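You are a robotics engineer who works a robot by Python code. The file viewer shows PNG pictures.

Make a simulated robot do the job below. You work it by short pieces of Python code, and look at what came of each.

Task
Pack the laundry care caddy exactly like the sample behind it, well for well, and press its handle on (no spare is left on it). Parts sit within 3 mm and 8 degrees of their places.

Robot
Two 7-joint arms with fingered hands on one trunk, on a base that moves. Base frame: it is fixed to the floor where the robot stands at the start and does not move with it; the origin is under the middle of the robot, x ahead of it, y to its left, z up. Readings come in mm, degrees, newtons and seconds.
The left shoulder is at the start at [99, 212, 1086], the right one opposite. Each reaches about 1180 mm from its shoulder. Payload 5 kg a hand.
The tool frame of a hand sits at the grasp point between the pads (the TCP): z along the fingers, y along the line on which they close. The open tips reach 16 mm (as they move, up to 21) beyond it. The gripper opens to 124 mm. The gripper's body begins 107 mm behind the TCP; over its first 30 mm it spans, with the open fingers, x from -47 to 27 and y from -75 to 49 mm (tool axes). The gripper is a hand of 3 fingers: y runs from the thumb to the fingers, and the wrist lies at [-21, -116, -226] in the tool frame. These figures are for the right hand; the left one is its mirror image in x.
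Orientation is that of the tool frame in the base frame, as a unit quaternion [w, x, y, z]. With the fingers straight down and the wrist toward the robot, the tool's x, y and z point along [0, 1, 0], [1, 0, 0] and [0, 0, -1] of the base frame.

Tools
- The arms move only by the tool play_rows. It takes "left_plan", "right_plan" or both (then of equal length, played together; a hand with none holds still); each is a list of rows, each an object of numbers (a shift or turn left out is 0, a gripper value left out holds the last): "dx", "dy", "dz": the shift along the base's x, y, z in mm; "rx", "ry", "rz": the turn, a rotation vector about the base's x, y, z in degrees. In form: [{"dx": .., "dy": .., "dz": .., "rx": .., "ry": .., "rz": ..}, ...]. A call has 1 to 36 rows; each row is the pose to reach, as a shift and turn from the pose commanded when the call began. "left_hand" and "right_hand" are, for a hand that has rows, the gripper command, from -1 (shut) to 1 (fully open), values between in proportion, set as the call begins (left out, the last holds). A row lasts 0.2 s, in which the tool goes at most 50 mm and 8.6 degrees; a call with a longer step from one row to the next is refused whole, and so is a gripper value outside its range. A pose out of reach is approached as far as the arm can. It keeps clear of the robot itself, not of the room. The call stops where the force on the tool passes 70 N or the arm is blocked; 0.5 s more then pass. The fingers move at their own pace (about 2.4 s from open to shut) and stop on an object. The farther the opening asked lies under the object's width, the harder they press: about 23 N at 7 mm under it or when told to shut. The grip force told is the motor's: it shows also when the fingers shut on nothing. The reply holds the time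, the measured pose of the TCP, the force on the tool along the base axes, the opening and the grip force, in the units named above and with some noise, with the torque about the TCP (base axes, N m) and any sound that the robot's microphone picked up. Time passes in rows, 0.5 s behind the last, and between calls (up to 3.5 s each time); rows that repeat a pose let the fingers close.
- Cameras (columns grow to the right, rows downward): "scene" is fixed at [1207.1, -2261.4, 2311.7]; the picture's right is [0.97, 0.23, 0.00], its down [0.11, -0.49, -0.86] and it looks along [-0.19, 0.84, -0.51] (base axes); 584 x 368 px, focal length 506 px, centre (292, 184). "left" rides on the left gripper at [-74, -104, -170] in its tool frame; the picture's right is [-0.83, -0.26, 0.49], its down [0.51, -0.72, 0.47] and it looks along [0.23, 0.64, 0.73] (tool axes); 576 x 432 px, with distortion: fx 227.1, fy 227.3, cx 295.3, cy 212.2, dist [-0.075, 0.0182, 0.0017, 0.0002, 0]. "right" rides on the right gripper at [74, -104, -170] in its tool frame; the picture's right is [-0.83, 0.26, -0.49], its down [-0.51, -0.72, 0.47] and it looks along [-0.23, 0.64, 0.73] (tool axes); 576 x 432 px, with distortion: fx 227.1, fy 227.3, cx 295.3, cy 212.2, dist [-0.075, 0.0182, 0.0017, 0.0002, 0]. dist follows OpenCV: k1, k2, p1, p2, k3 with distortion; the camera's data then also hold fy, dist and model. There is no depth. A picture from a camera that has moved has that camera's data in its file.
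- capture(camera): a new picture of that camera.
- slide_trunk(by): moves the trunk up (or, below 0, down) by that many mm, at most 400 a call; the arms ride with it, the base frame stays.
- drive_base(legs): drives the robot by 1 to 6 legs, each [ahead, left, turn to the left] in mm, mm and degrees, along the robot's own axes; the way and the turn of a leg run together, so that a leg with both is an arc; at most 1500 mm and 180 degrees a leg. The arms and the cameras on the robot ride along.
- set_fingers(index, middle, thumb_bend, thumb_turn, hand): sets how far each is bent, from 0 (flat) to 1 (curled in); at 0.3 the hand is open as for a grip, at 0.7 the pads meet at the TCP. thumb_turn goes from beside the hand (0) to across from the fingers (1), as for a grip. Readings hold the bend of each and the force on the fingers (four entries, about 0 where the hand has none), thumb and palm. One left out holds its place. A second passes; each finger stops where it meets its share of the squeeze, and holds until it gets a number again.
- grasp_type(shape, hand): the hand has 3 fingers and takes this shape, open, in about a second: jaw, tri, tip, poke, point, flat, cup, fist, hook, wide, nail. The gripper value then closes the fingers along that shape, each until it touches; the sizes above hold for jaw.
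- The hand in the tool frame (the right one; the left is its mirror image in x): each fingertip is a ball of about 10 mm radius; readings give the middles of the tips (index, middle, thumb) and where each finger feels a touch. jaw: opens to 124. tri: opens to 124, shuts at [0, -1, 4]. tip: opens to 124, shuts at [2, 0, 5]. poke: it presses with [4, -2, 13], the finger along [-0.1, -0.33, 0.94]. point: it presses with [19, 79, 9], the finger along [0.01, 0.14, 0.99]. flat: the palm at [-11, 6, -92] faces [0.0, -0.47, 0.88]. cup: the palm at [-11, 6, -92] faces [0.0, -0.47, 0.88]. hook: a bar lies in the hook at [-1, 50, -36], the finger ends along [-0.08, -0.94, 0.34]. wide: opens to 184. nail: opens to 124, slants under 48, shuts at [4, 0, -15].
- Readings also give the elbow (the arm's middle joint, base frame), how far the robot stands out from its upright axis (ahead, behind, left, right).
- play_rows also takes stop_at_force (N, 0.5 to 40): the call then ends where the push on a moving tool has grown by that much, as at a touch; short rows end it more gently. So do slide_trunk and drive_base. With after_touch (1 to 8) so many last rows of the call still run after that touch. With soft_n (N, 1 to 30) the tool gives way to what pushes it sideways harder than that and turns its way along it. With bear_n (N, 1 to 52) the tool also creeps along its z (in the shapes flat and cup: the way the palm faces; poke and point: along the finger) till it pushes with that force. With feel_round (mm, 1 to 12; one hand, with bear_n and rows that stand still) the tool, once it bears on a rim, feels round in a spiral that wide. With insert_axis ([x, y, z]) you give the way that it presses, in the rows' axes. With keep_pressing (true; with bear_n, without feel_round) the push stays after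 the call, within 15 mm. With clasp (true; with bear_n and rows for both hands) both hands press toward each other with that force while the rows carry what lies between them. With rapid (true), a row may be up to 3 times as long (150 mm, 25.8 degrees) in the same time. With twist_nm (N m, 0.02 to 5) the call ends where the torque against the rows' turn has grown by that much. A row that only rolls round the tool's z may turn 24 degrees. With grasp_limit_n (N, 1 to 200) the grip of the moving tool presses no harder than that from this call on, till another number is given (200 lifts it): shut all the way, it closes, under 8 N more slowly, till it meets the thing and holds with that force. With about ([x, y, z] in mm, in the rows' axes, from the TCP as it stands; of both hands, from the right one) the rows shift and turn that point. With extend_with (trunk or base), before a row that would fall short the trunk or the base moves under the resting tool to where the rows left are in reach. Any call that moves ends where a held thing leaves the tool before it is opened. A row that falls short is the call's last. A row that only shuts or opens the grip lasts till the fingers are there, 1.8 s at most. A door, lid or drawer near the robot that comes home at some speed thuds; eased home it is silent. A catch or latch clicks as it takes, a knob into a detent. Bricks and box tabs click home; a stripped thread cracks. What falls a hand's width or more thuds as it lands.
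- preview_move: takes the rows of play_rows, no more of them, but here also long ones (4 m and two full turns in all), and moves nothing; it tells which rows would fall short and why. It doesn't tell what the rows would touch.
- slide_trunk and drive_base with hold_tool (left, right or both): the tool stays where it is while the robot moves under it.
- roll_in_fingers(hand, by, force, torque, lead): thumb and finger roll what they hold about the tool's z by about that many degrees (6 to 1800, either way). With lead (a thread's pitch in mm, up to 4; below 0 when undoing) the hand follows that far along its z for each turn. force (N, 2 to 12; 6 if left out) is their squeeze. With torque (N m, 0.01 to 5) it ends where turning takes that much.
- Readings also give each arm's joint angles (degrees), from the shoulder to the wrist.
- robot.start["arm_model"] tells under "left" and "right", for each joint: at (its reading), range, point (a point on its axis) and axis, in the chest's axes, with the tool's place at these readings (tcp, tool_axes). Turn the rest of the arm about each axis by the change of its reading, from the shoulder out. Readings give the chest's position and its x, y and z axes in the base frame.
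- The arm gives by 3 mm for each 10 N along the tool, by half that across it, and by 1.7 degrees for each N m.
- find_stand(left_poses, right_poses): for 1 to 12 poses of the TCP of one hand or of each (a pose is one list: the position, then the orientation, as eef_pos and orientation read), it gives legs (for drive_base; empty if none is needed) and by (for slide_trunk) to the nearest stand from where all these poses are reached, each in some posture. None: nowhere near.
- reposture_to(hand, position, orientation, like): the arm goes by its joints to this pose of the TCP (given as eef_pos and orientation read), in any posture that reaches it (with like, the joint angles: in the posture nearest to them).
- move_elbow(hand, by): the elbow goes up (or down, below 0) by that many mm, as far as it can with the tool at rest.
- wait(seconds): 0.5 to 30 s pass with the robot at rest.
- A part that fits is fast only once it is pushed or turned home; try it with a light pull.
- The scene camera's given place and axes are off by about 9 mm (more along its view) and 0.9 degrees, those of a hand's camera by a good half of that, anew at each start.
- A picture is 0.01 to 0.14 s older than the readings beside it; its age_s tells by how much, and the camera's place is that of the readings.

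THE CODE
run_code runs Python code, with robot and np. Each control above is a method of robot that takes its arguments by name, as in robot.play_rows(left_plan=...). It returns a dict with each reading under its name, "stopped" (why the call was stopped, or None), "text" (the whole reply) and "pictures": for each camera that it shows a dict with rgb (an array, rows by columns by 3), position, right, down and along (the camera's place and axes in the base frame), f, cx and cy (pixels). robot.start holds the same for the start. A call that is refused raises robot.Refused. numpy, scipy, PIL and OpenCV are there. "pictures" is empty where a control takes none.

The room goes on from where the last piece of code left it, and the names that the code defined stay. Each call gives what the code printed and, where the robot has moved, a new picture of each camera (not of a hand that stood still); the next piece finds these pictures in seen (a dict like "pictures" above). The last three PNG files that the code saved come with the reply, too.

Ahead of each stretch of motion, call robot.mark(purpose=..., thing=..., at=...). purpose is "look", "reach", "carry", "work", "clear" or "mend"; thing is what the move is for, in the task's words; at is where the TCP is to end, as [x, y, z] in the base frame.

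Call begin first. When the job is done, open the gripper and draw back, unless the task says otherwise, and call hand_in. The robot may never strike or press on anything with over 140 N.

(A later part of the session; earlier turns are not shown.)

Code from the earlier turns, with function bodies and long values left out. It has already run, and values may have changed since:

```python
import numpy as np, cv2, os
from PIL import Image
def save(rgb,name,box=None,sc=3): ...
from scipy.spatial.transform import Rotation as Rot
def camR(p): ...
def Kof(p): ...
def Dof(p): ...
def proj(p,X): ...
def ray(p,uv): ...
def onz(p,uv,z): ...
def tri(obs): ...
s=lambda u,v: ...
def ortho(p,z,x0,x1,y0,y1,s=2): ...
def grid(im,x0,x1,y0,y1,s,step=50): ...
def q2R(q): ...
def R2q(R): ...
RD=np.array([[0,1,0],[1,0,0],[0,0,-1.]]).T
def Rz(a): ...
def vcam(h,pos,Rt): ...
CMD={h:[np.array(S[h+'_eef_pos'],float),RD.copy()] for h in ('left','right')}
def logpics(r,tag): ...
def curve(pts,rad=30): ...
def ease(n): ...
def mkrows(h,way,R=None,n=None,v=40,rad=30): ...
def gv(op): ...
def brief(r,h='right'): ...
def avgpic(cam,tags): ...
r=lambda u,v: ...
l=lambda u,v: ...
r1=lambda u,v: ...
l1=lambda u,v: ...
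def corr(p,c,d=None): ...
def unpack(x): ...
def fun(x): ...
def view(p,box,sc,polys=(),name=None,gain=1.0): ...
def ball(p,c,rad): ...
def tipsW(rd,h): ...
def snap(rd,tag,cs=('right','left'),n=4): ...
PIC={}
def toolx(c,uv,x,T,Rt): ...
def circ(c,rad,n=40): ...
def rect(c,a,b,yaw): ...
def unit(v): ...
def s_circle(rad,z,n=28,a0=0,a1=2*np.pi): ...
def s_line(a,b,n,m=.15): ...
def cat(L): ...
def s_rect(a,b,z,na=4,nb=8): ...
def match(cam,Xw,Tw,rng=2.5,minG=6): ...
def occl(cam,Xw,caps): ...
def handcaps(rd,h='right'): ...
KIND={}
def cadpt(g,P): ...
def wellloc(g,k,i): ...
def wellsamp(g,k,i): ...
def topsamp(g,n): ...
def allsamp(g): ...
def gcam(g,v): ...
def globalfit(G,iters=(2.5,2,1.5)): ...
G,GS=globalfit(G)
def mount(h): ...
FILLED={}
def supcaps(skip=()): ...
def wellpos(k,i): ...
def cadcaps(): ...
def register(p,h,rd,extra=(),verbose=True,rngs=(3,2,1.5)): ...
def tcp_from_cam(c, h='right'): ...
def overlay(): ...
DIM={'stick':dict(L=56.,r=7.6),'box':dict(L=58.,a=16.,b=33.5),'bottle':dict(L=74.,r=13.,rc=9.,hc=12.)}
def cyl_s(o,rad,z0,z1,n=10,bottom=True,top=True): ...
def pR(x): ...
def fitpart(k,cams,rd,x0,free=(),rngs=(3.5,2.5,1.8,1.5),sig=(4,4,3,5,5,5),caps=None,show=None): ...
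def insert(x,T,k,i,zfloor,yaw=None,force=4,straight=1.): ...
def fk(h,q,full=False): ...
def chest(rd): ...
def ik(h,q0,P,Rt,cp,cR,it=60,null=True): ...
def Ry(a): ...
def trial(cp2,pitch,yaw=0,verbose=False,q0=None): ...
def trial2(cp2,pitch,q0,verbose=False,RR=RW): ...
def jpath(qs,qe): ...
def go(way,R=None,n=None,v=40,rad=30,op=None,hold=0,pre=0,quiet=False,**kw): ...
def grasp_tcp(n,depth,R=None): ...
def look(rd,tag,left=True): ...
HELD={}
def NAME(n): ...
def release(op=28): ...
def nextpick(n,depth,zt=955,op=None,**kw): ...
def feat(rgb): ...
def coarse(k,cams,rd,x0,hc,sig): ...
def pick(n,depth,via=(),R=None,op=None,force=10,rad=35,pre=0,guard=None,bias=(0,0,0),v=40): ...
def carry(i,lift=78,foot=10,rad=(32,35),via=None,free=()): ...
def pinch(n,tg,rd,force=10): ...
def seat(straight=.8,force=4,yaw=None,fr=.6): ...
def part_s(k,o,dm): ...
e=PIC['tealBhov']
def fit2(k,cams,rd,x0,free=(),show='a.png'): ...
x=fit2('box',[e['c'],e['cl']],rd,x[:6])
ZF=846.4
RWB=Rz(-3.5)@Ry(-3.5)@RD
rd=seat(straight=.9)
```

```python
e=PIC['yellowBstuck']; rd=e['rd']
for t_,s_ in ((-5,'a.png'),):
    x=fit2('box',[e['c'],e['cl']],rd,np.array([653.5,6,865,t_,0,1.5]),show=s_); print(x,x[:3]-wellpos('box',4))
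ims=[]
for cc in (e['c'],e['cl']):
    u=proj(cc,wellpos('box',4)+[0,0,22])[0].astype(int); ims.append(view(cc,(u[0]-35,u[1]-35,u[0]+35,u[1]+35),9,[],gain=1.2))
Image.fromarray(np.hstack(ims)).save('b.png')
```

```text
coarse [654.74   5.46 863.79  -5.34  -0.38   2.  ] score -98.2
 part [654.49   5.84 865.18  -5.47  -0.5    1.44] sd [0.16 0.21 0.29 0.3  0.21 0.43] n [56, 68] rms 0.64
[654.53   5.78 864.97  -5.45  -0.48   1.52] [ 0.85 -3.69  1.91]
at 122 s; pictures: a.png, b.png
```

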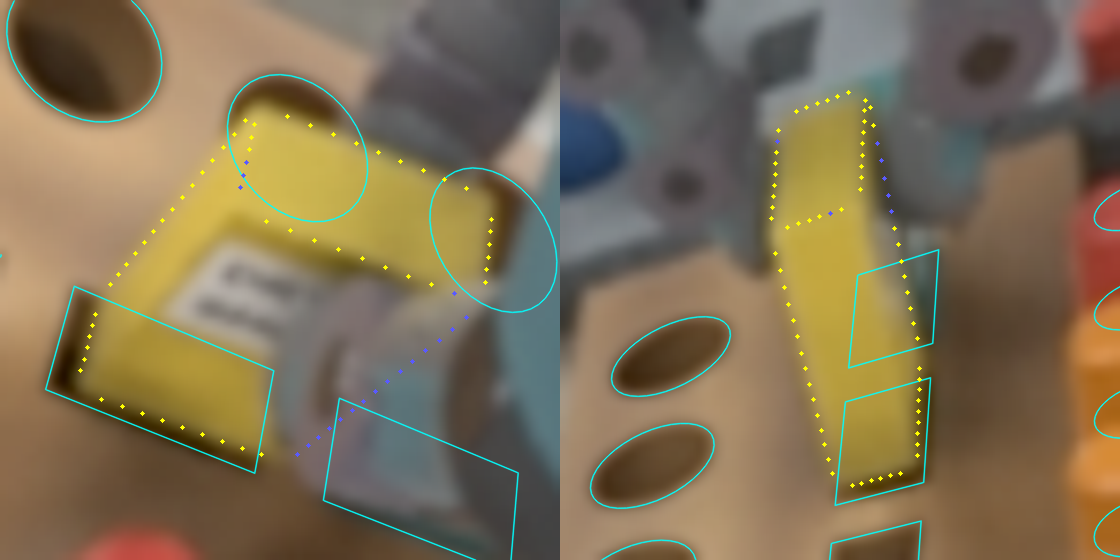

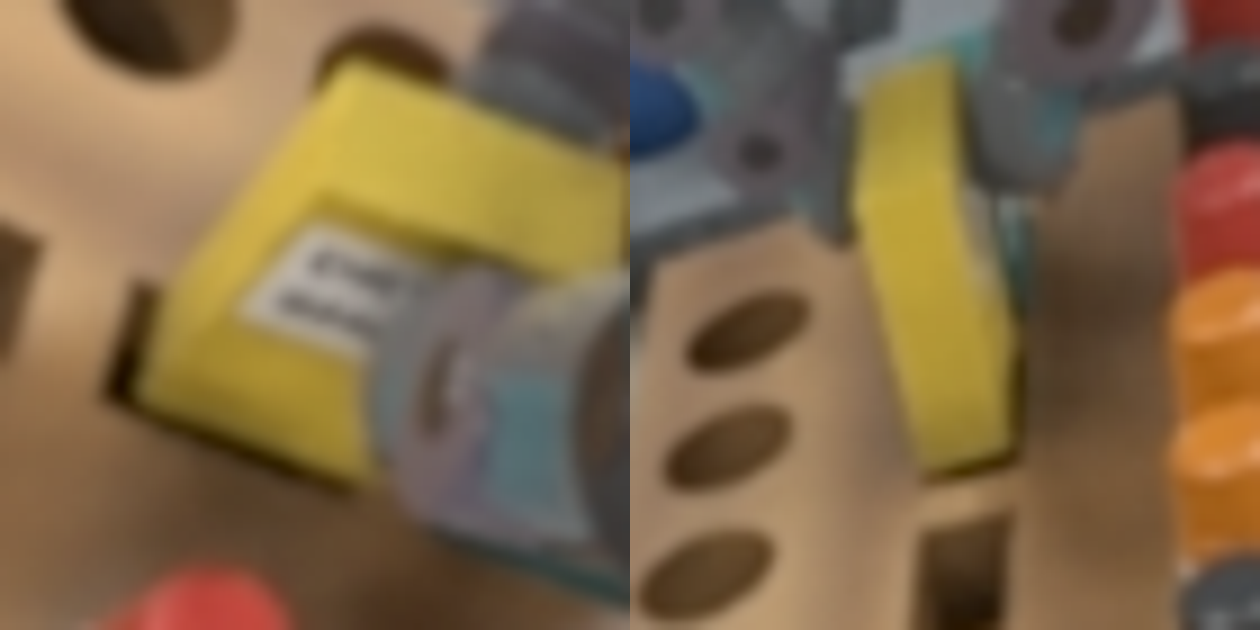

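```python
def insert(x,T,k,i,zfloor,yaw=None,force=4,straight=1.):
    w=wellpos(k,i)+([0,.4,0] if k=='box' else 0); p0,R0_=CMD['right']
    rv=np.array([-x[3]*straight,-x[4]*straight,0 if yaw is None else yaw-x[5]]); Rc=Rot.from_rotvec(rv,degrees=True)
    foot=x[:3].copy(); arm=T-foot; z=foot[2]; rows=[]
    def row(f,zf):
        ft=np.r_[foot[:2]+(w[:2]-foot[:2])*f,zf]; p=ft+Rot.from_rotvec(rv*f,degrees=True).apply(arm)-T
        return dict(dx=float(p[0]),dy=float(p[1]),dz=float(p[2]),rx=float(rv[0]*f),ry=float(rv[1]*f),rz=float(rv[2]*f))
    zt=G['cz']+2.5
    if z<G['cz']+5: rows+=[row(.25,G['cz']+4),row(.7,G['cz']+4.5),row(1,G['cz']+4),row(1,zt)]
    else:
        na=max(3,int(np.ceil((z-zt)/4.)))
        for j in range(1,na+1): rows.append(row(min(1,(j+.5)/(na-.5)),z+(zt-z)*j/na))
    rows+=[row(1,G['cz']+.3),row(1,G['cz']-2.2)]; zt=G['cz']-2.2
    nb=int(np.ceil((zt-zfloor)/4.9))
    for j in range(1,nb+1): rows.append(row(1,zt+(zfloor-zt)*j/nb))
    rd=robot.play_rows(right_plan=rows,stop_at_force=force)
    l_=rows[-1]; CMD['right']=[p0+[l_['dx'],l_['dy'],l_['dz']],Rc.as_matrix()@R0_]
    brief(rd)
    zf=zfloor+rd['right_eef_pos'][2]-CMD['right'][0][2]
    if rd['stopped']: CMD['right'][0]=np.array(rd['right_eef_pos'],float)
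    print('  foot z about %.1f'%zf, rd.get('right_touch'))
    return rd,zf
def seat(straight=.8,force=3,yaw=None,fr=.5):
    n=HELD['n']; k=KIND[n]; x=HELD['x'].copy(); T=HELD['T'].copy()
    rdg=np.array(PIC[list(PIC)[-1]]['rd']['right_eef_pos'])
    e=(.4*T+.6*rdg-CMD['right'][0])*fr; e[2]=0; x[:3]-=e; T-=e
    rd,zf=insert(x,T,k,HELD['i'],ZF,yaw=(G['cyaw'] if k=='box' else None),force=force,straight=straight)
    if zf>ZF+2.5:
        c,cl,T=look(rd,n+'stuck%d'%len(PIC)); x0=HELD['x'].copy(); x0[:3]=np.r_[wellpos(k,HELD['i'])[:2],max(zf,G['cz'])+1]; x0[3:5]=0; x0[5]=1.3
        x=fit2(k,[c,cl],rd,x0); print(' foot - well',x[:3]-wellpos(k,HELD['i'])); HELD.update(x=x,T=T)
        raise RuntimeError('not seated')
    c,cl,T=look(rd,n+'in'); ims=[]
    for cc in (c,cl):
        u=proj(cc,wellpos(k,HELD['i'])+[0,0,18])[0].astype(int); ims.append(view(cc,(u[0]-40,u[1]-40,u[0]+40,u[1]+40),5,overlay(),gain=1.2))
    Image.fromarray(np.hstack(ims)).save('b.png')
    FILLED[(k,HELD['i'])]=n
    return rd
HELD.update(x=x,T=e['T'])
robot.mark(purpose='mend',thing='yellow box',at=[651,2,903])
rd=seat(straight=.95,fr=0)
```

```text
t=124.2 stop=None pos=[650.4, 3.6, 897.4] cmd=[650.35   2.35 899.31] rerr=[-0.08, -0.05, -0.26] F=[-0.5, -0.4, 1.0] T=[-0.03, 0.02, -0.02] op=13.3 gf=9.9 tips=[[3.1, 13.3, 4.2], [-12.5, -2.6, -71.4], [0.4, -14.3, 3.2]] ff=[7.0, 0.1, 0.0, 0.1, 6.9, 0.1]
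  foot z about 844.5 [[1.5, 9.4, 3.8], None, [1.5, -6.4, 3.1]]
 look yellowBin T [650.51   3.01 896.95] reading [650.4, 3.6, 897.4] d [-0.05  0.    0.04  0.11 -0.2  -0.24]
at 124 s; pictures: scene, right, b.png
```

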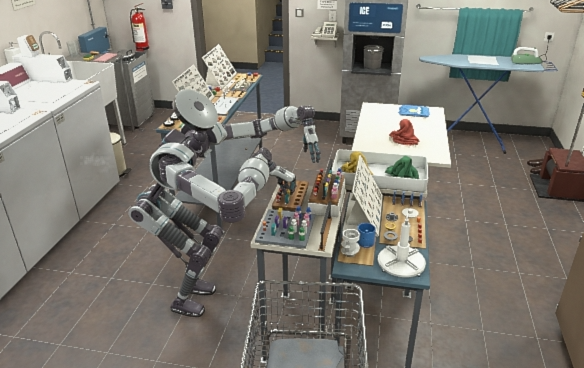

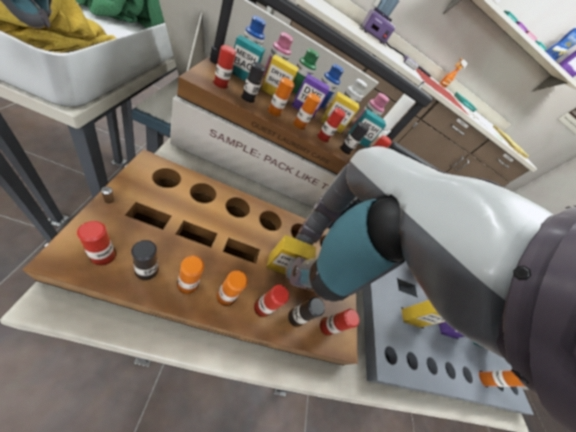

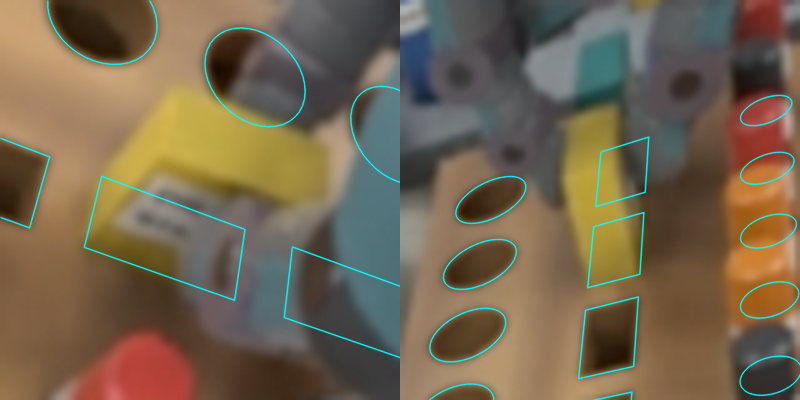

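```python
release(23)
rd=nextpick('purpleB',8,zt=968,R=RWB,bias=(.5,.6,0),rad=36)
rd=carry(3,lift=80,foot=11)
```

```text
t=129.2 stop=None pos=[697.1, -251.7, 901.1] cmd=[ 695.76 -253.3   900.8 ] rerr=[-0.13, 0.18, 0.01] F=[-0.3, 0.2, 0.8] T=[0.02, -0.01, 0.02] op=19.2 gf=0.0 tips=[[1.6, 21.4, 5.6], [-12.8, -4.6, -56.8], [0.5, -21.8, 3.8]] ff=[0.1, 0.0, 0.0, 0.1, 0.0, 0.0]
 look purpleBpre T [ 696.72 -251.62  900.79] reading [697.1, -251.7, 901.1] d [ 0.11 -0.01 -0.01  0.2   1.09  0.27]
 grasp error [-1.41 -2.05  0.  ]
t=130.6 stop=None pos=[695.5, -255.4, 900.4] cmd=[ 694.77 -254.74  900.8 ] rerr=[-0.14, -0.14, 0.01] F=[-0.8, -0.5, -0.6] T=[-0.01, 0.02, 0.02] op=11.6 gf=10.0 tips=[[2.5, 14.1, 4.2], [-12.3, -3.9, -64.4], [0.1, -17.0, 2.1]] ff=[9.5, 0.0, 0.1, 0.0, 9.5, 0.0]
   touch [[1.8, 7.1, 5.0], None, [1.3, -9.1, 3.8]]
t=134.5 stop=None pos=[654.7, 56.2, 927.7] cmd=[652.84  55.24 929.65] rerr=[-0.14, -0.14, 0.01] F=[0.0, 0.2, -0.8] T=[-0.03, 0.07, 0.01] op=11.1 gf=10.1 tips=[[2.5, 14.1, 4.2], [-13.9, -2.4, -71.6], [0.1, -17.0, 2.1]] ff=[9.6, 0.0, 0.1, 0.0, 9.6, 0.0]
   touch [[2.4, 7.1, 5.3], None, [0.7, -9.1, 4.1]]
 look purpleBhov T [654.51  56.17 928.08] reading [654.7, 56.2, 927.7] d [ 0.01  0.02 -0.13 -0.69  0.77 -0.83]
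 coarse [656.04  57.52 872.99   0.86  -0.59   3.24] score -121.7
 part [655.64  58.24 873.44   1.05  -0.17   2.34] sd [0.16 0.22 0.24 0.42 0.21 0.49] n [48, 67] rms 0.49
 foot - well [ 3.09  1.74 10.31] joints [128.9, 27.2, -86.4, 123.4, 55.0, -98.5, 95.8]
at 134 s; pictures: scene, right, a.png
```

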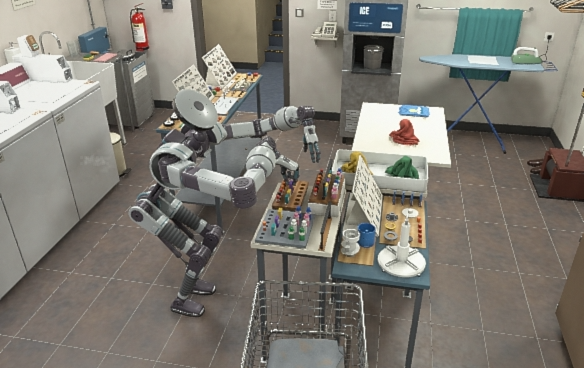

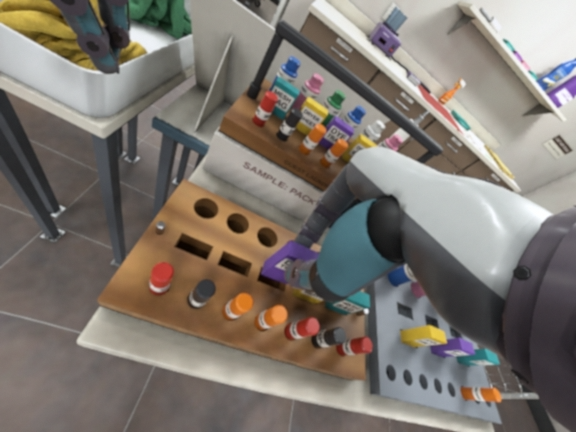

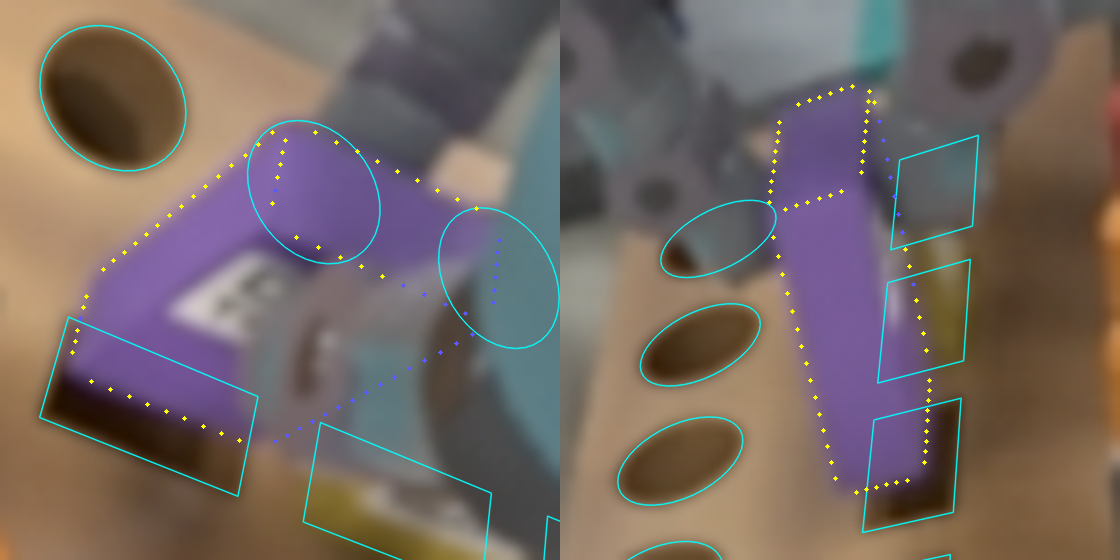

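```python
rd=seat(straight=.9)
release(25)
rd=nextpick('yellowF',11,zt=962,op=27,R=RWB,bias=(0,.6,0),rad=36)
rd=carry(2,lift=80,foot=10)
```

```text
t=136.5 stop=None pos=[652.2, 57.5, 901.6] cmd=[650.81  55.28 902.7 ] rerr=[0.02, 0.32, 0.27] F=[0.2, -0.6, 0.6] T=[0.02, 0.01, -0.01] op=11.1 gf=10.0 tips=[[2.5, 14.1, 4.2], [-13.9, -2.4, -71.6], [0.1, -17.0, 2.1]] ff=[9.5, 0.1, 0.1, 0.1, 9.5, 0.1]
  foot z about 845.3 [[1.5, 6.6, 5.2], None, [1.2, -9.7, 4.6]]
 look purpleBin T [652.01  55.97 902.19] reading [652.2, 57.5, 901.6] d [-0.07  0.01 -0.04  0.05 -0.09  0.18]
t=141.4 stop=None pos=[653.0, -187.1, 897.6] cmd=[ 651.7  -184.48  897.8 ] rerr=[-0.37, 0.11, -0.32] F=[0.7, -0.2, -0.6] T=[-0.01, -0.01, 0.02] op=26.5 gf=0.1 tips=[[2.2, 22.8, 4.2], [-12.8, -5.3, -56.7], [-0.2, -23.2, 3.6]] ff=[0.0, 0.1, 0.1, 0.1, 0.0, 0.0]
 look yellowFpre T [ 652.01 -186.4   897.96] reading [653.0, -187.1, 897.6] d [-0.01 -0.03 -0.01 -0.15  0.36 -0.47]
 grasp error [-1.01  1.81  0.  ]
t=142.7 stop=None pos=[650.7, -184.5, 897.4] cmd=[ 650.99 -183.21  897.8 ] rerr=[-0.37, 0.11, -0.32] F=[-0.4, -0.1, 0.3] T=[0.03, 0.04, -0.01] op=13.2 gf=9.4 tips=[[2.9, 13.4, 5.3], [-13.0, -4.9, -61.8], [-0.2, -16.5, 2.9]] ff=[9.2, 0.0, 0.0, 0.0, 9.0, 0.1]
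   touch [[2.2, 7.8, 5.3], None, [0.8, -8.7, 2.5]]
t=146.1 stop=None pos=[650.4, 101.4, 925.4] cmd=[651.15 101.01 925.55] rerr=[0.18, 0.01, 0.18] F=[-0.1, -0.4, 0.6] T=[-0.02, 0.0, -0.01] op=12.1 gf=10.3 tips=[[2.9, 13.4, 5.3], [-12.9, -3.4, -70.9], [-0.2, -16.5, 2.9]] ff=[9.0, 0.0, 0.0, 0.0, 8.9, 0.0]
   touch [[2.8, 6.7, 4.6], None, [1.0, -8.7, 3.9]]
 look yellowFhov T [651.3  100.73 923.83] reading [650.4, 101.4, 925.4] d [ 0.13 -0.02 -0.08 -0.17  0.15 -0.69]
 coarse [652.23 103.23 871.29   1.16   0.61   2.84] score -99.1
 part [651.96 103.13 872.89   1.51   0.38   2.06] sd [0.14 0.18 0.22 0.26 0.2  0.43] n [51, 67] rms 0.45
 foot - well [ 0.45 -0.17  9.59] joints [126.8, 21.6, -86.4, 120.3, 53.1, -100.0, 97.6]
at 146 s; pictures: scene, right, b.png, a.png
```

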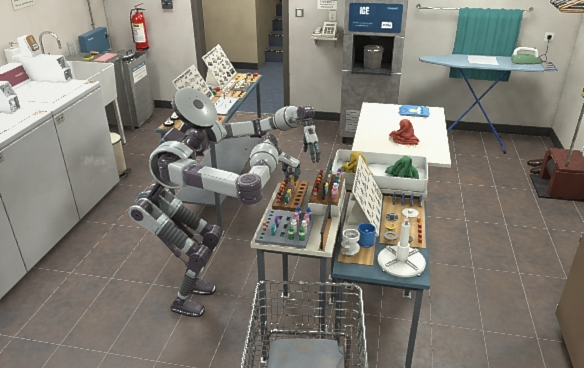

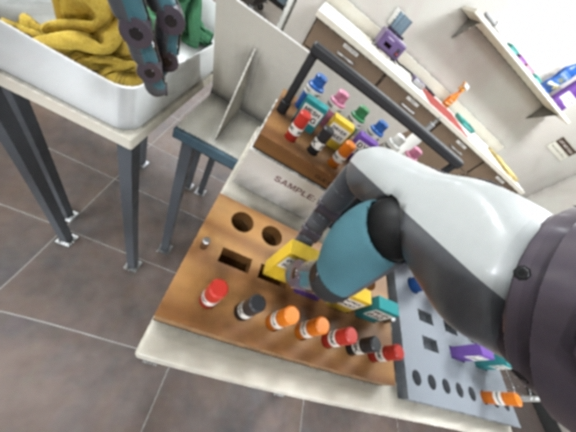

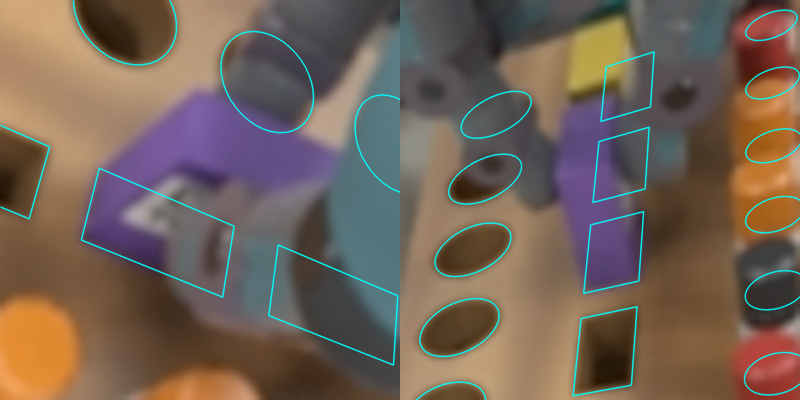

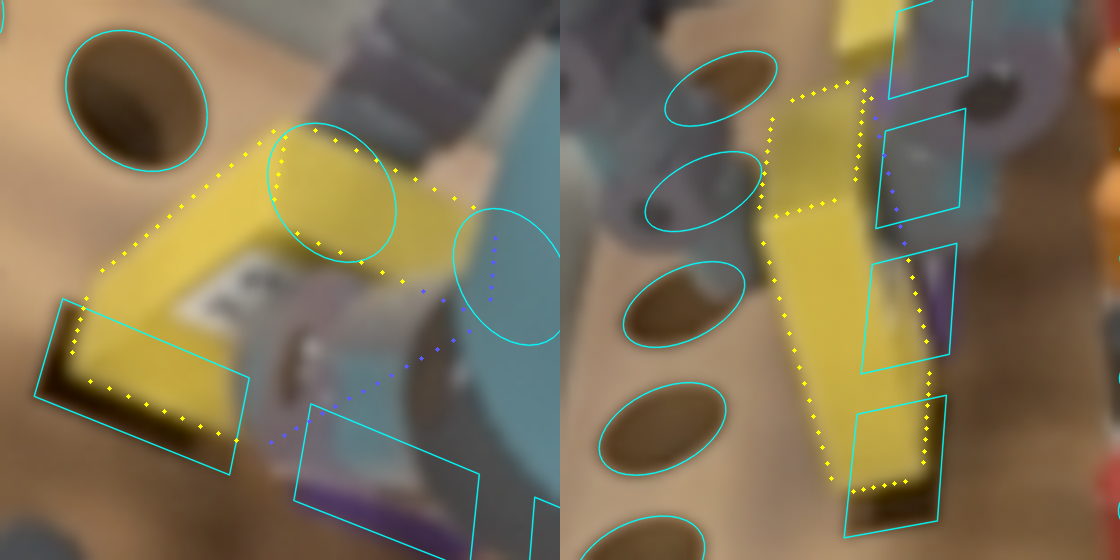

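```python
rd=seat(straight=.9)
release(25)
rd=nextpick('tealF',11,zt=962,R=RWB,bias=(0,.6,0),rad=36)
rd=carry(1,lift=80,foot=10)
```

```text
t=148.1 stop=None pos=[650.2, 102.2, 899.8] cmd=[650.14 102.82 899.34] rerr=[0.13, -0.14, 0.13] F=[0.3, 0.0, 0.7] T=[0.01, 0.0, -0.02] op=12.1 gf=10.1 tips=[[2.9, 13.4, 5.3], [-12.9, -3.4, -70.9], [-0.2, -16.5, 2.9]] ff=[8.9, 0.0, 0.0, 0.0, 8.9, 0.1]
  foot z about 846.9 [[1.9, 7.0, 4.8], None, [1.0, -9.3, 4.4]]
 look yellowFin T [651.13 101.58 899.13] reading [650.2, 102.2, 899.8] d [ 0.03 -0.05  0.02 -0.16  0.37 -0.3 ]
t=154.3 stop=None pos=[653.8, -324.3, 896.1] cmd=[ 653.85 -324.16  897.8 ] rerr=[0.03, -0.15, -0.15] F=[-0.2, -0.2, -0.1] T=[0.03, -0.03, 0.03] op=25.9 gf=0.0 tips=[[2.5, 21.9, 5.7], [-11.7, -5.4, -57.1], [1.0, -22.5, 3.2]] ff=[0.0, 0.0, 0.0, 0.0, 0.1, 0.1]
 look tealFpre T [ 653.56 -323.77  896.49] reading [653.8, -324.3, 896.1] d [ 0.07  0.01 -0.05 -1.51  1.11  0.05]
 grasp error [-0.1  -0.58  0.  ]
t=155.9 stop=None pos=[653.6, -324.4, 895.7] cmd=[ 653.85 -324.16  897.8 ] rerr=[-0.06, -0.07, 0.01] F=[0.0, -0.2, 0.6] T=[0.0, 0.0, 0.01] op=11.3 gf=10.1 tips=[[3.0, 13.5, 4.5], [-12.0, -4.5, -64.5], [0.4, -18.0, 2.5]] ff=[8.5, 0.0, 0.0, 0.1, 8.5, 0.1]
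   touch [[2.0, 6.6, 5.1], None, [0.8, -10.1, 3.4]]
t=160.6 stop=None pos=[652.0, 150.2, 922.4] cmd=[649.89 149.05 924.07] rerr=[-0.06, -0.07, 0.01] F=[-0.3, 0.7, 0.2] T=[0.01, 0.0, 0.01] op=11.1 gf=9.8 tips=[[3.0, 13.5, 4.5], [-12.4, -3.0, -70.0], [1.7, -18.4, 3.3]] ff=[8.1, 0.1, 0.1, 0.1, 8.2, 0.1]
   touch [[2.1, 6.9, 5.5], None, [1.2, -8.6, 4.4]]
 look tealFhov T [652.23 150.19 922.18] reading [652.0, 150.2, 922.4] d [-0.01  0.03  0.01 -0.94  0.03 -0.43]
 coarse [653.53 149.38 869.26  -1.67  -0.77   1.22] score -112.1
 part [652.62 151.62 870.74   0.83   0.17  -0.55] sd [0.15 0.22 0.28 0.35 0.17 0.42] n [49, 67] rms 0.71
 foot - well [2.27 1.06 7.45] joints [129.3, 15.3, -89.5, 115.5, 54.6, -98.7, 100.7]
at 161 s; pictures: scene, right, b.png, a.png
```

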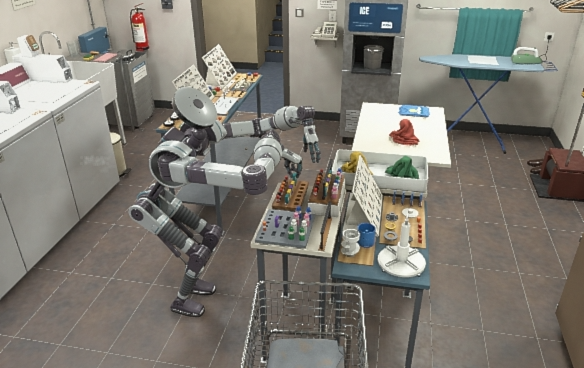

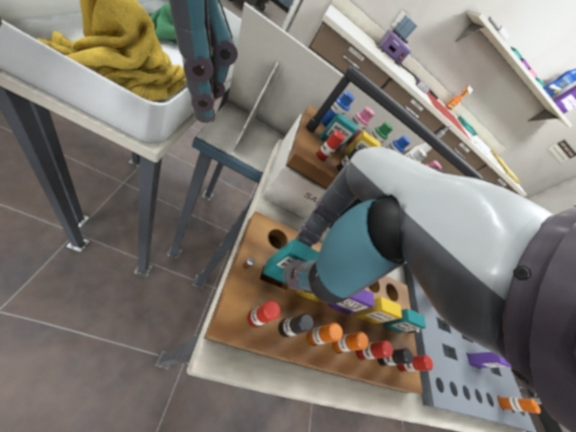

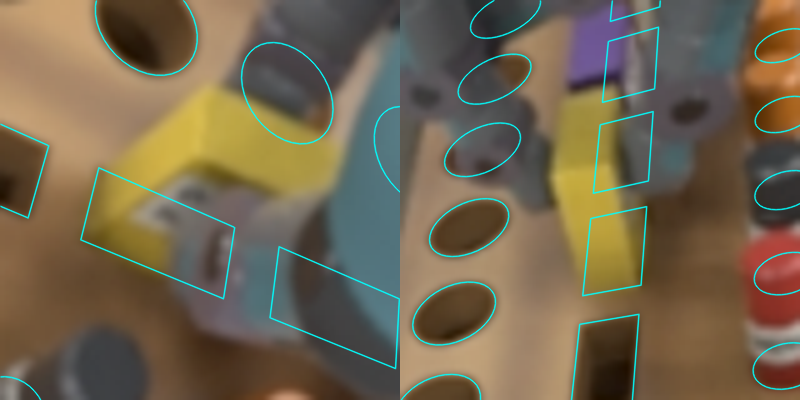

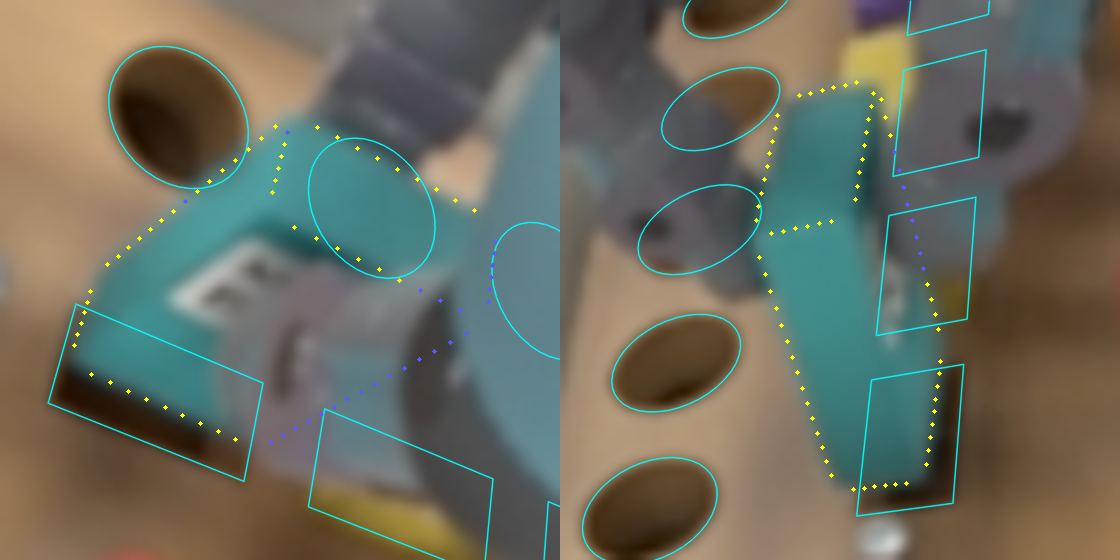

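```python
HELD['x'][5]=.2
rd=seat(straight=.9)
def side(cam,ctr,hw=28,z0=845,z1=930,sc=8,gain=1.3):
    d=unit(np.r_[(cam['position']-ctr)[:2],0]); a=np.cross([0,0,1],d)
    us=np.arange(-hw,hw,1/sc); zs=np.arange(z1,z0,-1/sc); U,Z=np.meshgrid(us,zs)
    Pn=np.r_[ctr[:2],0]+U.ravel()[:,None]*a+Z.ravel()[:,None]*[0,0,1]
    uv=proj(cam,Pn).astype(np.float32).reshape(*U.shape,2)
    im=cv2.remap((255*(cam['rgb']/255.)**(1/gain)).astype(np.uint8),uv[...,0],uv[...,1],cv2.INTER_CUBIC)
    for z in range(int(np.ceil(z0/5)*5),z1,5):
        cv2.putText(im,str(z),(2,int((z1-z)*sc)+4),0,.4,(255,255,0),1)
        for u in range(-int(hw//5)*5,hw,5): cv2.drawMarker(im,(int((u+hw)*sc),int((z1-z)*sc)),(255,255,0),cv2.MARKER_CROSS,4 if u else 8,1)
    v=cam['position']-ctr; print('elev',np.degrees(np.arctan2(v[2],np.hypot(*v[:2]))),'dist',np.linalg.norm(v))
    return im
ctr=np.array([G['blueFx'],G['blueFy'],905]); ctr2=np.array([G['pinkFx'],G['pinkFy'],905])
Image.fromarray(np.hstack([side(PIC['rel1']['cl'],ctr),side(PIC['yellowBpre']['c'],ctr),side(PIC['orange1pre']['c'],ctr)])).save('a.png')
```

```text
t=162.6 stop=None pos=[647.8, 150.0, 898.1] cmd=[648.71 149.33 899.96] rerr=[-0.09, -0.11, 0.04] F=[-0.2, 0.3, 0.5] T=[-0.01, -0.01, -0.04] op=12.2 gf=9.8 tips=[[3.0, 13.5, 4.5], [-12.4, -3.0, -70.0], [1.7, -18.4, 3.3]] ff=[9.3, 0.0, 0.0, 0.1, 8.7, 0.1]
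  foot z about 844.5 [[2.2, 6.0, 5.0], None, [1.8, -9.0, 2.8]]
 look tealFin T [648.28 149.02 898.72] reading [647.8, 150.0, 898.1] d [-0.    0.02 -0.05 -0.43 -0.02 -0.07]
elev 20.256874589910797 dist 624.9664568785884
elev 43.59788999959202 dist 240.40106469490556
elev 31.898762662921172 dist 307.88207313554005
at 163 s; pictures: scene, right, b.png, a.png
```

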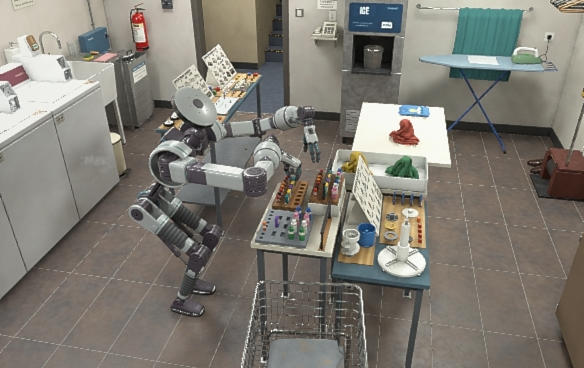

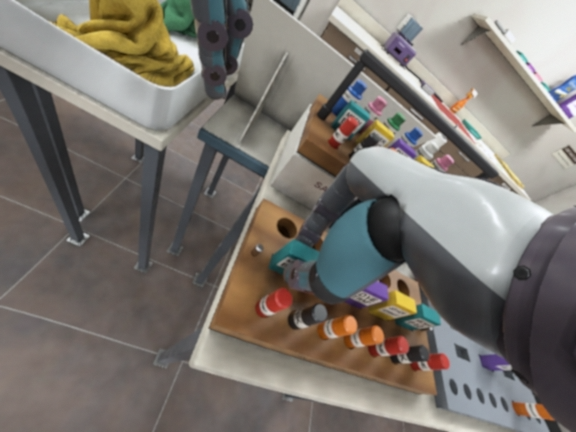

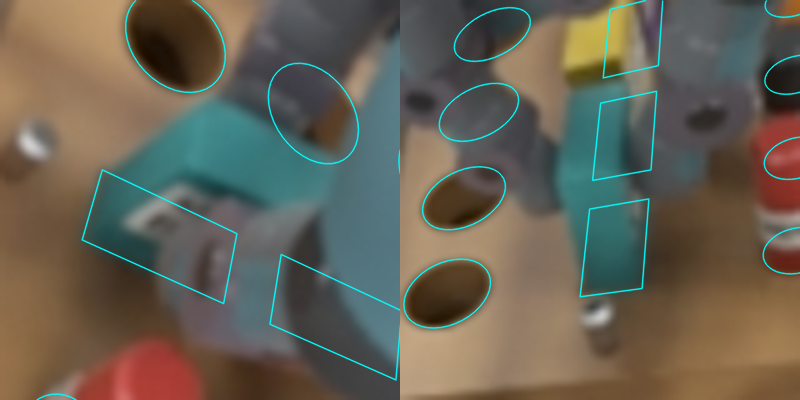

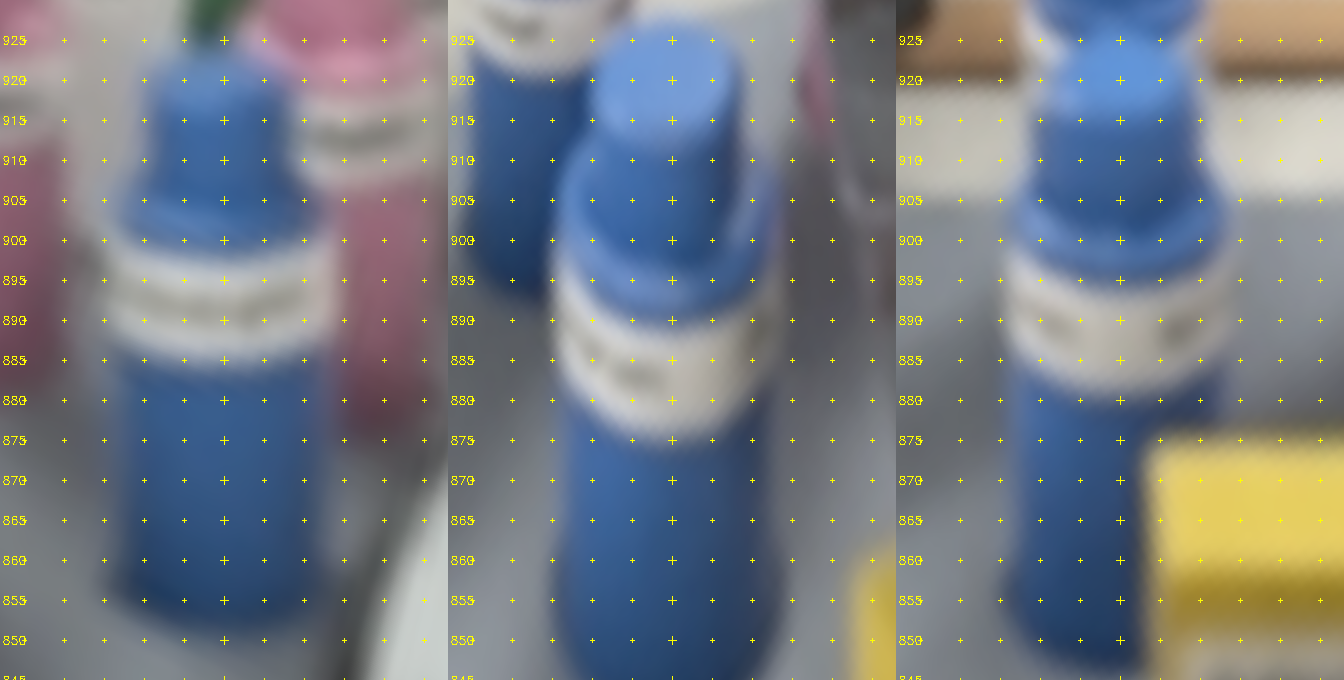

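```python
DIM['bottle'].update(L=74.,r=13.,rc=9.2,hc=13.)
RWT=Rz(38)@Ry(-3)@RD
PINCH=np.array([1.8,0,4.2])
release(25)
rd=nextpick('pinkF',21,zt=975,op=35,R=RWT,rad=40)
rd=carry(6,lift=88,foot=11,free=('L','r'))
```

```text
t=168.6 stop=None pos=[746.2, -222.2, 902.6] cmd=[ 745.97 -222.21  903.08] rerr=[-0.08, 0.23, 0.05] F=[-0.2, -0.4, -0.5] T=[0.03, 0.01, 0.0] op=35.1 gf=0.0 tips=[[1.9, 27.1, 4.4], [-13.1, -4.1, -56.4], [0.2, -27.3, 4.2]] ff=[0.1, 0.1, 0.0, 0.0, 0.1, 0.0]
 look pinkFpre T [ 746.48 -222.9   903.24] reading [746.2, -222.2, 902.6] d [-0.02 -0.   -0.02 -0.78 -0.61  1.01]
 grasp error [-0.69  0.01  0.  ]
t=169.8 stop=None pos=[746.5, -222.2, 902.1] cmd=[ 745.97 -222.21  903.08] rerr=[-0.08, 0.23, 0.05] F=[-0.5, 0.8, -0.5] T=[0.02, -0.02, 0.02] op=25.2 gf=10.0 tips=[[1.9, 22.7, 4.2], [-11.8, -5.1, -60.6], [-0.4, -21.1, 2.3]] ff=[6.7, 0.0, 0.1, 0.0, 6.6, 0.0]
   touch [[1.9, 14.9, 4.6], None, [0.6, -11.8, 3.9]]
t=172.7 stop=None pos=[707.3, -46.0, 930.4] cmd=[706.46 -46.24 930.86] rerr=[-0.08, 0.23, 0.05] F=[0.6, -0.8, -1.2] T=[-0.02, -0.01, -0.01] op=26.2 gf=10.2 tips=[[1.1, 22.5, 4.1], [-12.0, -4.0, -71.5], [-0.8, -19.7, 2.7]] ff=[8.4, 0.0, 0.0, 0.1, 8.4, 0.0]
   touch [[2.5, 15.5, 3.6], None, [0.3, -11.9, 4.5]]
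 look pinkFhov T [707.24 -47.69 930.21] reading [707.3, -46.0, 930.4] d [ 0.07 -0.01 -0.08 -0.06 -2.45 -0.74]
 coarse [706.24 -45.17 874.07  -2.16   1.05   1.33] score -85.4
 part [706.87 -45.98 874.96  -2.85   0.8    1.33  73.97  13.86] sd [0.25 0.23 0.31 0.34 0.38 2.   0.54 0.14] n [42, 55] rms 0.69
 foot - well [ 1.85 -1.06 11.63] joints [126.3, 48.2, -84.9, 118.8, 70.1, -61.8, 37.8]
at 173 s; pictures: scene, right, a.png
```

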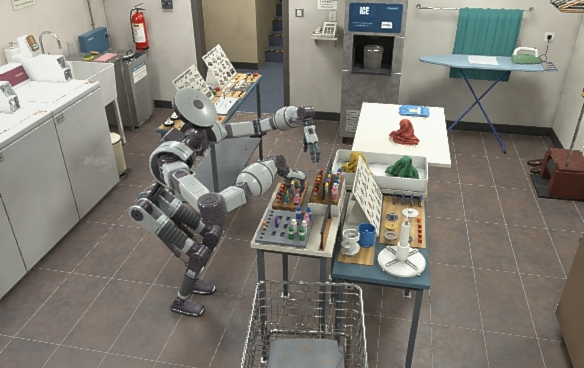

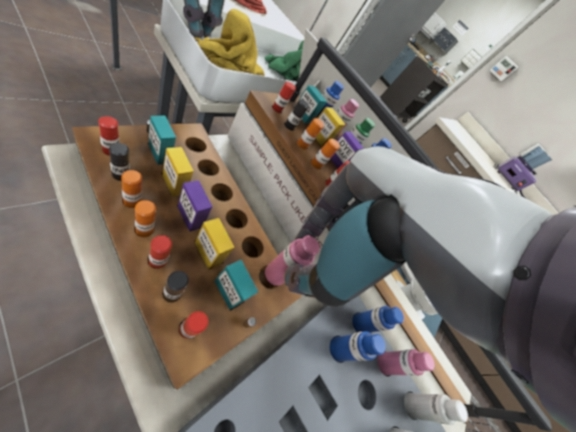

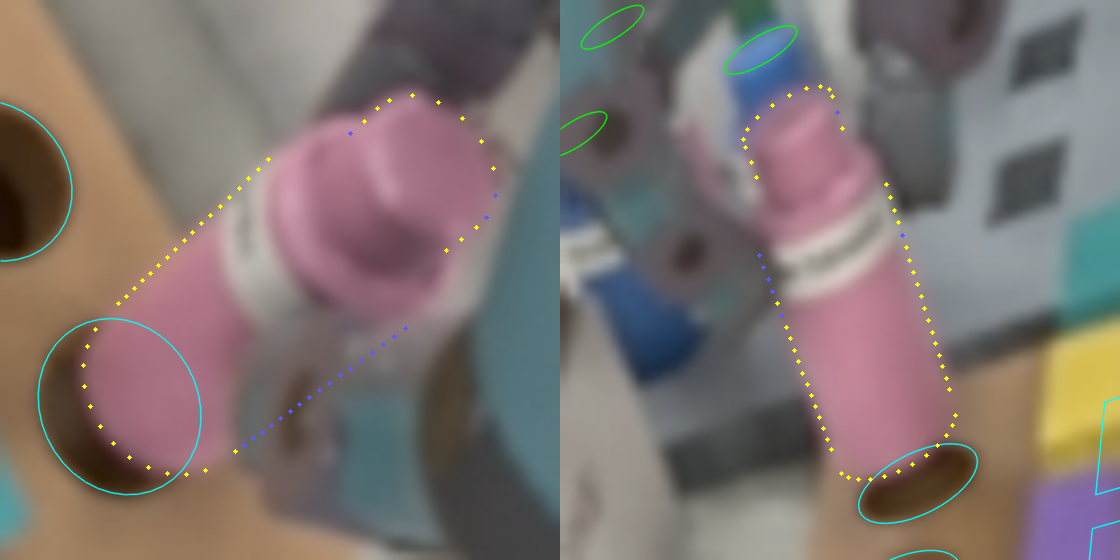

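```python
DIM['bottle'].update(L=74.,r=13.7)
rd=seat(straight=.9)
release(35)
rd=nextpick('whiteF',21,zt=975,R=RWT,rad=40)
rd=carry(5,lift=88,foot=11)
```

```text
t=174.7 stop=None pos=[704.3, -48.6, 902.0] cmd=[704.26 -47.71 902.44] rerr=[-0.15, 0.01, 0.03] F=[0.3, -0.5, 3.3] T=[-0.02, 0.01, 0.01] op=25.1 gf=9.5 tips=[[1.1, 22.5, 4.1], [-12.4, -3.3, -71.1], [-0.8, -19.7, 2.7]] ff=[8.4, 0.0, 0.0, 0.1, 8.4, 0.0]
  foot z about 846.0 [[1.7, 15.0, 5.1], None, [1.1, -12.0, 4.1]]
 look pinkFin T [704.6  -48.78 901.6 ] reading [704.3, -48.6, 902.0] d [-0.03 -0.08 -0.1   0.04 -0.91  0.45]
t=179.4 stop=None pos=[747.7, -280.9, 902.6] cmd=[ 747.25 -281.87  903.08] rerr=[0.12, -0.13, 0.15] F=[-0.6, -0.4, -0.4] T=[0.0, 0.01, -0.01] op=37.3 gf=0.0 tips=[[2.0, 27.2, 5.3], [-12.5, -3.7, -56.2], [0.5, -28.1, 2.2]] ff=[0.1, 0.0, 0.0, 0.1, 0.0, 0.1]
 look whiteFpre T [ 747.83 -281.14  902.7 ] reading [747.7, -280.9, 902.6] d [ 0.05  0.09 -0.06 -0.4  -0.89 -0.48]
 grasp error [-0.83 -1.23  0.  ]
t=181.0 stop=None pos=[747.6, -280.8, 902.5] cmd=[ 747.25 -281.87  903.08] rerr=[0.12, -0.13, 0.15] F=[0.2, 0.4, -0.5] T=[-0.01, -0.01, -0.02] op=24.4 gf=9.8 tips=[[2.5, 20.8, 5.1], [-13.1, -3.6, -63.3], [0.1, -22.2, 2.5]] ff=[7.7, 0.0, 0.0, 0.0, 7.7, 0.0]
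   touch [[2.4, 14.2, 4.6], None, [0.1, -12.2, 2.9]]
t=184.7 stop=None pos=[706.3, -4.1, 930.7] cmd=[705.67  -4.12 930.53] rerr=[0.07, 0.02, 0.15] F=[0.6, -1.1, -0.3] T=[0.01, -0.01, 0.02] op=24.3 gf=10.2 tips=[[2.5, 20.8, 5.1], [-12.6, -3.6, -71.0], [0.1, -22.2, 2.5]] ff=[7.6, 0.0, 0.0, 0.1, 7.5, 0.0]
   touch [[1.6, 14.1, 3.6], None, [0.6, -12.4, 3.5]]
 look whiteFhov T [705.48  -4.7  930.48] reading [706.3, -4.1, 930.7] d [ 0.09 -0.17 -0.13  0.34 -1.67 -0.1 ]
 coarse [705.14  -2.8  874.5   -0.78   1.02   1.33] score -79.1
 part [705.33  -3.33 874.67  -1.46   1.41   1.33] sd [0.16 0.16 0.2  0.27 0.24 2.  ] n [43, 55] rms 0.61
 foot - well [ 1.37  0.63 11.56] joints [126.7, 43.3, -85.6, 117.9, 67.9, -62.7, 41.9]
at 185 s; pictures: scene, right, b.png, a.png
```

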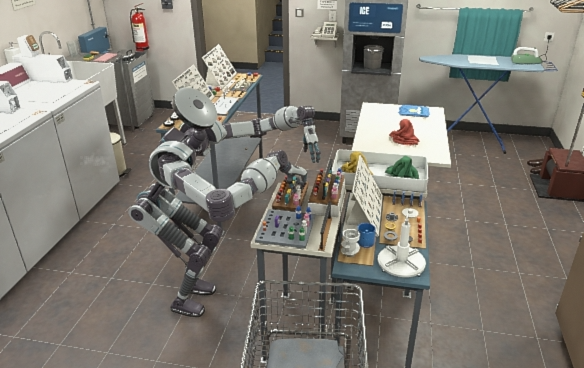

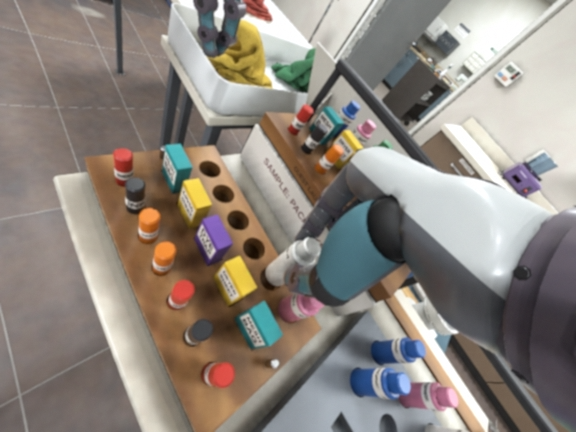

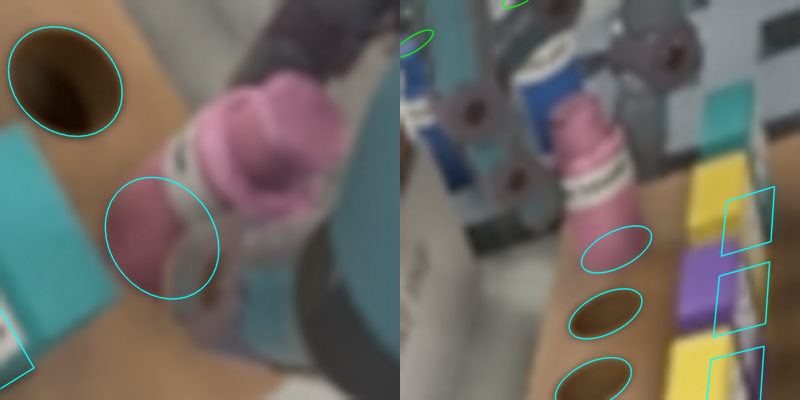

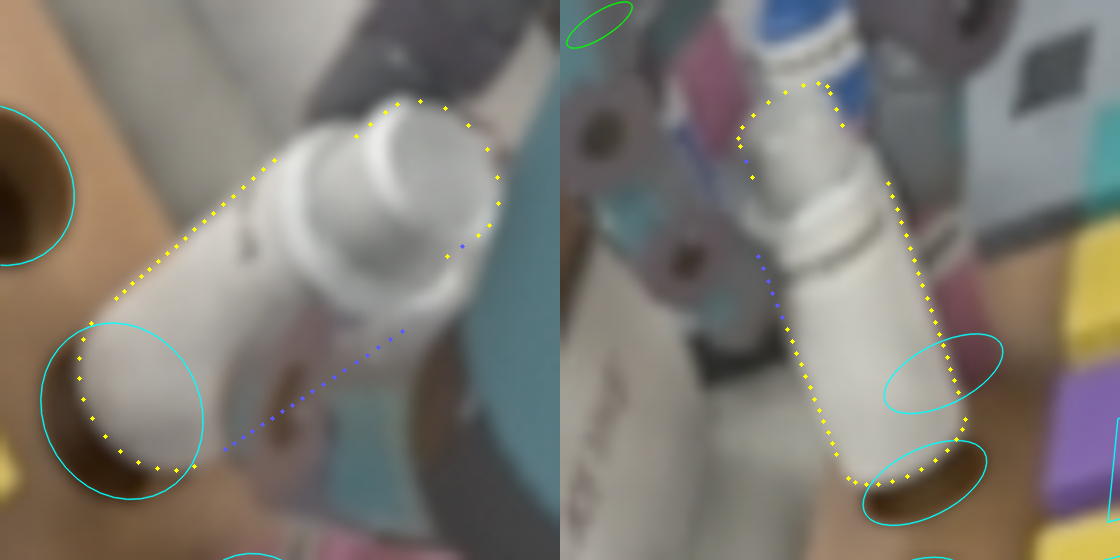

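```python
ZF=846.7
rd=seat(straight=.9)
release(34)
rd=nextpick('blueF',21,zt=975,R=RWT,rad=40)
rd=carry(4,lift=88,foot=11)
```

```text
t=186.7 stop=None pos=[704.0, -6.7, 903.5] cmd=[703.32  -5.97 902.57] rerr=[-0.18, 0.12, 0.15] F=[-0.2, 0.8, -0.1] T=[-0.01, -0.01, 0.04] op=24.3 gf=10.0 tips=[[2.5, 20.8, 5.1], [-12.6, -3.6, -71.0], [0.1, -22.2, 2.5]] ff=[7.6, 0.0, 0.1, 0.0, 7.6, 0.0]
  foot z about 847.6 [[2.2, 14.4, 4.1], None, [0.9, -12.5, 4.1]]
 look whiteFin T [705.51  -6.6  901.53] reading [704.0, -6.7, 903.5] d [ 0.03  0.04  0.31  0.47 -2.65 -1.53]
t=191.0 stop=None pos=[745.2, -162.7, 900.5] cmd=[ 744.48 -162.15  903.08] rerr=[0.17, -0.28, 0.15] F=[-0.4, 0.3, 0.2] T=[0.0, 0.01, 0.02] op=34.6 gf=0.1 tips=[[1.4, 26.8, 4.1], [-13.2, -5.4, -57.3], [0.2, -27.6, 3.4]] ff=[0.0, 0.0, 0.0, 0.0, 0.0, 0.0]
 look blueFpre T [ 745.76 -163.78  899.88] reading [745.2, -162.7, 900.5] d [ 0.04 -0.03 -0.15  0.72 -1.31 -1.75]
 grasp error [-1.35  0.8   0.  ]
t=192.3 stop=None pos=[745.2, -162.7, 900.7] cmd=[ 744.48 -162.15  903.08] rerr=[0.17, -0.28, 0.15] F=[0.0, -0.1, 0.6] T=[-0.03, 0.03, 0.02] op=23.3 gf=9.9 tips=[[3.2, 19.3, 5.6], [-13.1, -5.4, -64.0], [-0.6, -22.5, 3.0]] ff=[8.3, 0.1, 0.0, 0.0, 8.2, 0.0]
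   touch [[3.6, 11.1, 4.0], None, [1.6, -15.1, 4.5]]
t=195.3 stop=None pos=[703.9, 34.9, 927.5] cmd=[705.26  34.73 928.  ] rerr=[0.02, -0.08, -0.0] F=[-0.1, 0.6, -1.3] T=[0.0, 0.01, 0.0] op=22.6 gf=10.0 tips=[[2.0, 18.8, 4.9], [-12.9, -2.6, -71.0], [-0.6, -22.5, 3.0]] ff=[8.3, 0.0, 0.0, 0.0, 8.2, 0.1]
   touch [[3.3, 11.3, 4.3], None, [1.4, -14.7, 3.6]]
 look blueFhov T [704.81  32.98 926.89] reading [703.9, 34.9, 927.5] d [ 0.04 -0.01 -0.1  -0.75 -1.51 -1.18]
 coarse [704.72  33.37 872.38  -3.33  -1.76   1.33] score -89.9
 part [703.77  35.31 872.35  -1.54  -1.35   1.33] sd [0.28 0.23 0.24 0.26 0.35 2.  ] n [38, 54] rms 0.92
 foot - well [ 1.08 -2.36  9.29] joints [126.8, 38.9, -86.5, 116.7, 65.6, -63.5, 45.7]
at 195 s; pictures: scene, right, b.png, a.png
```

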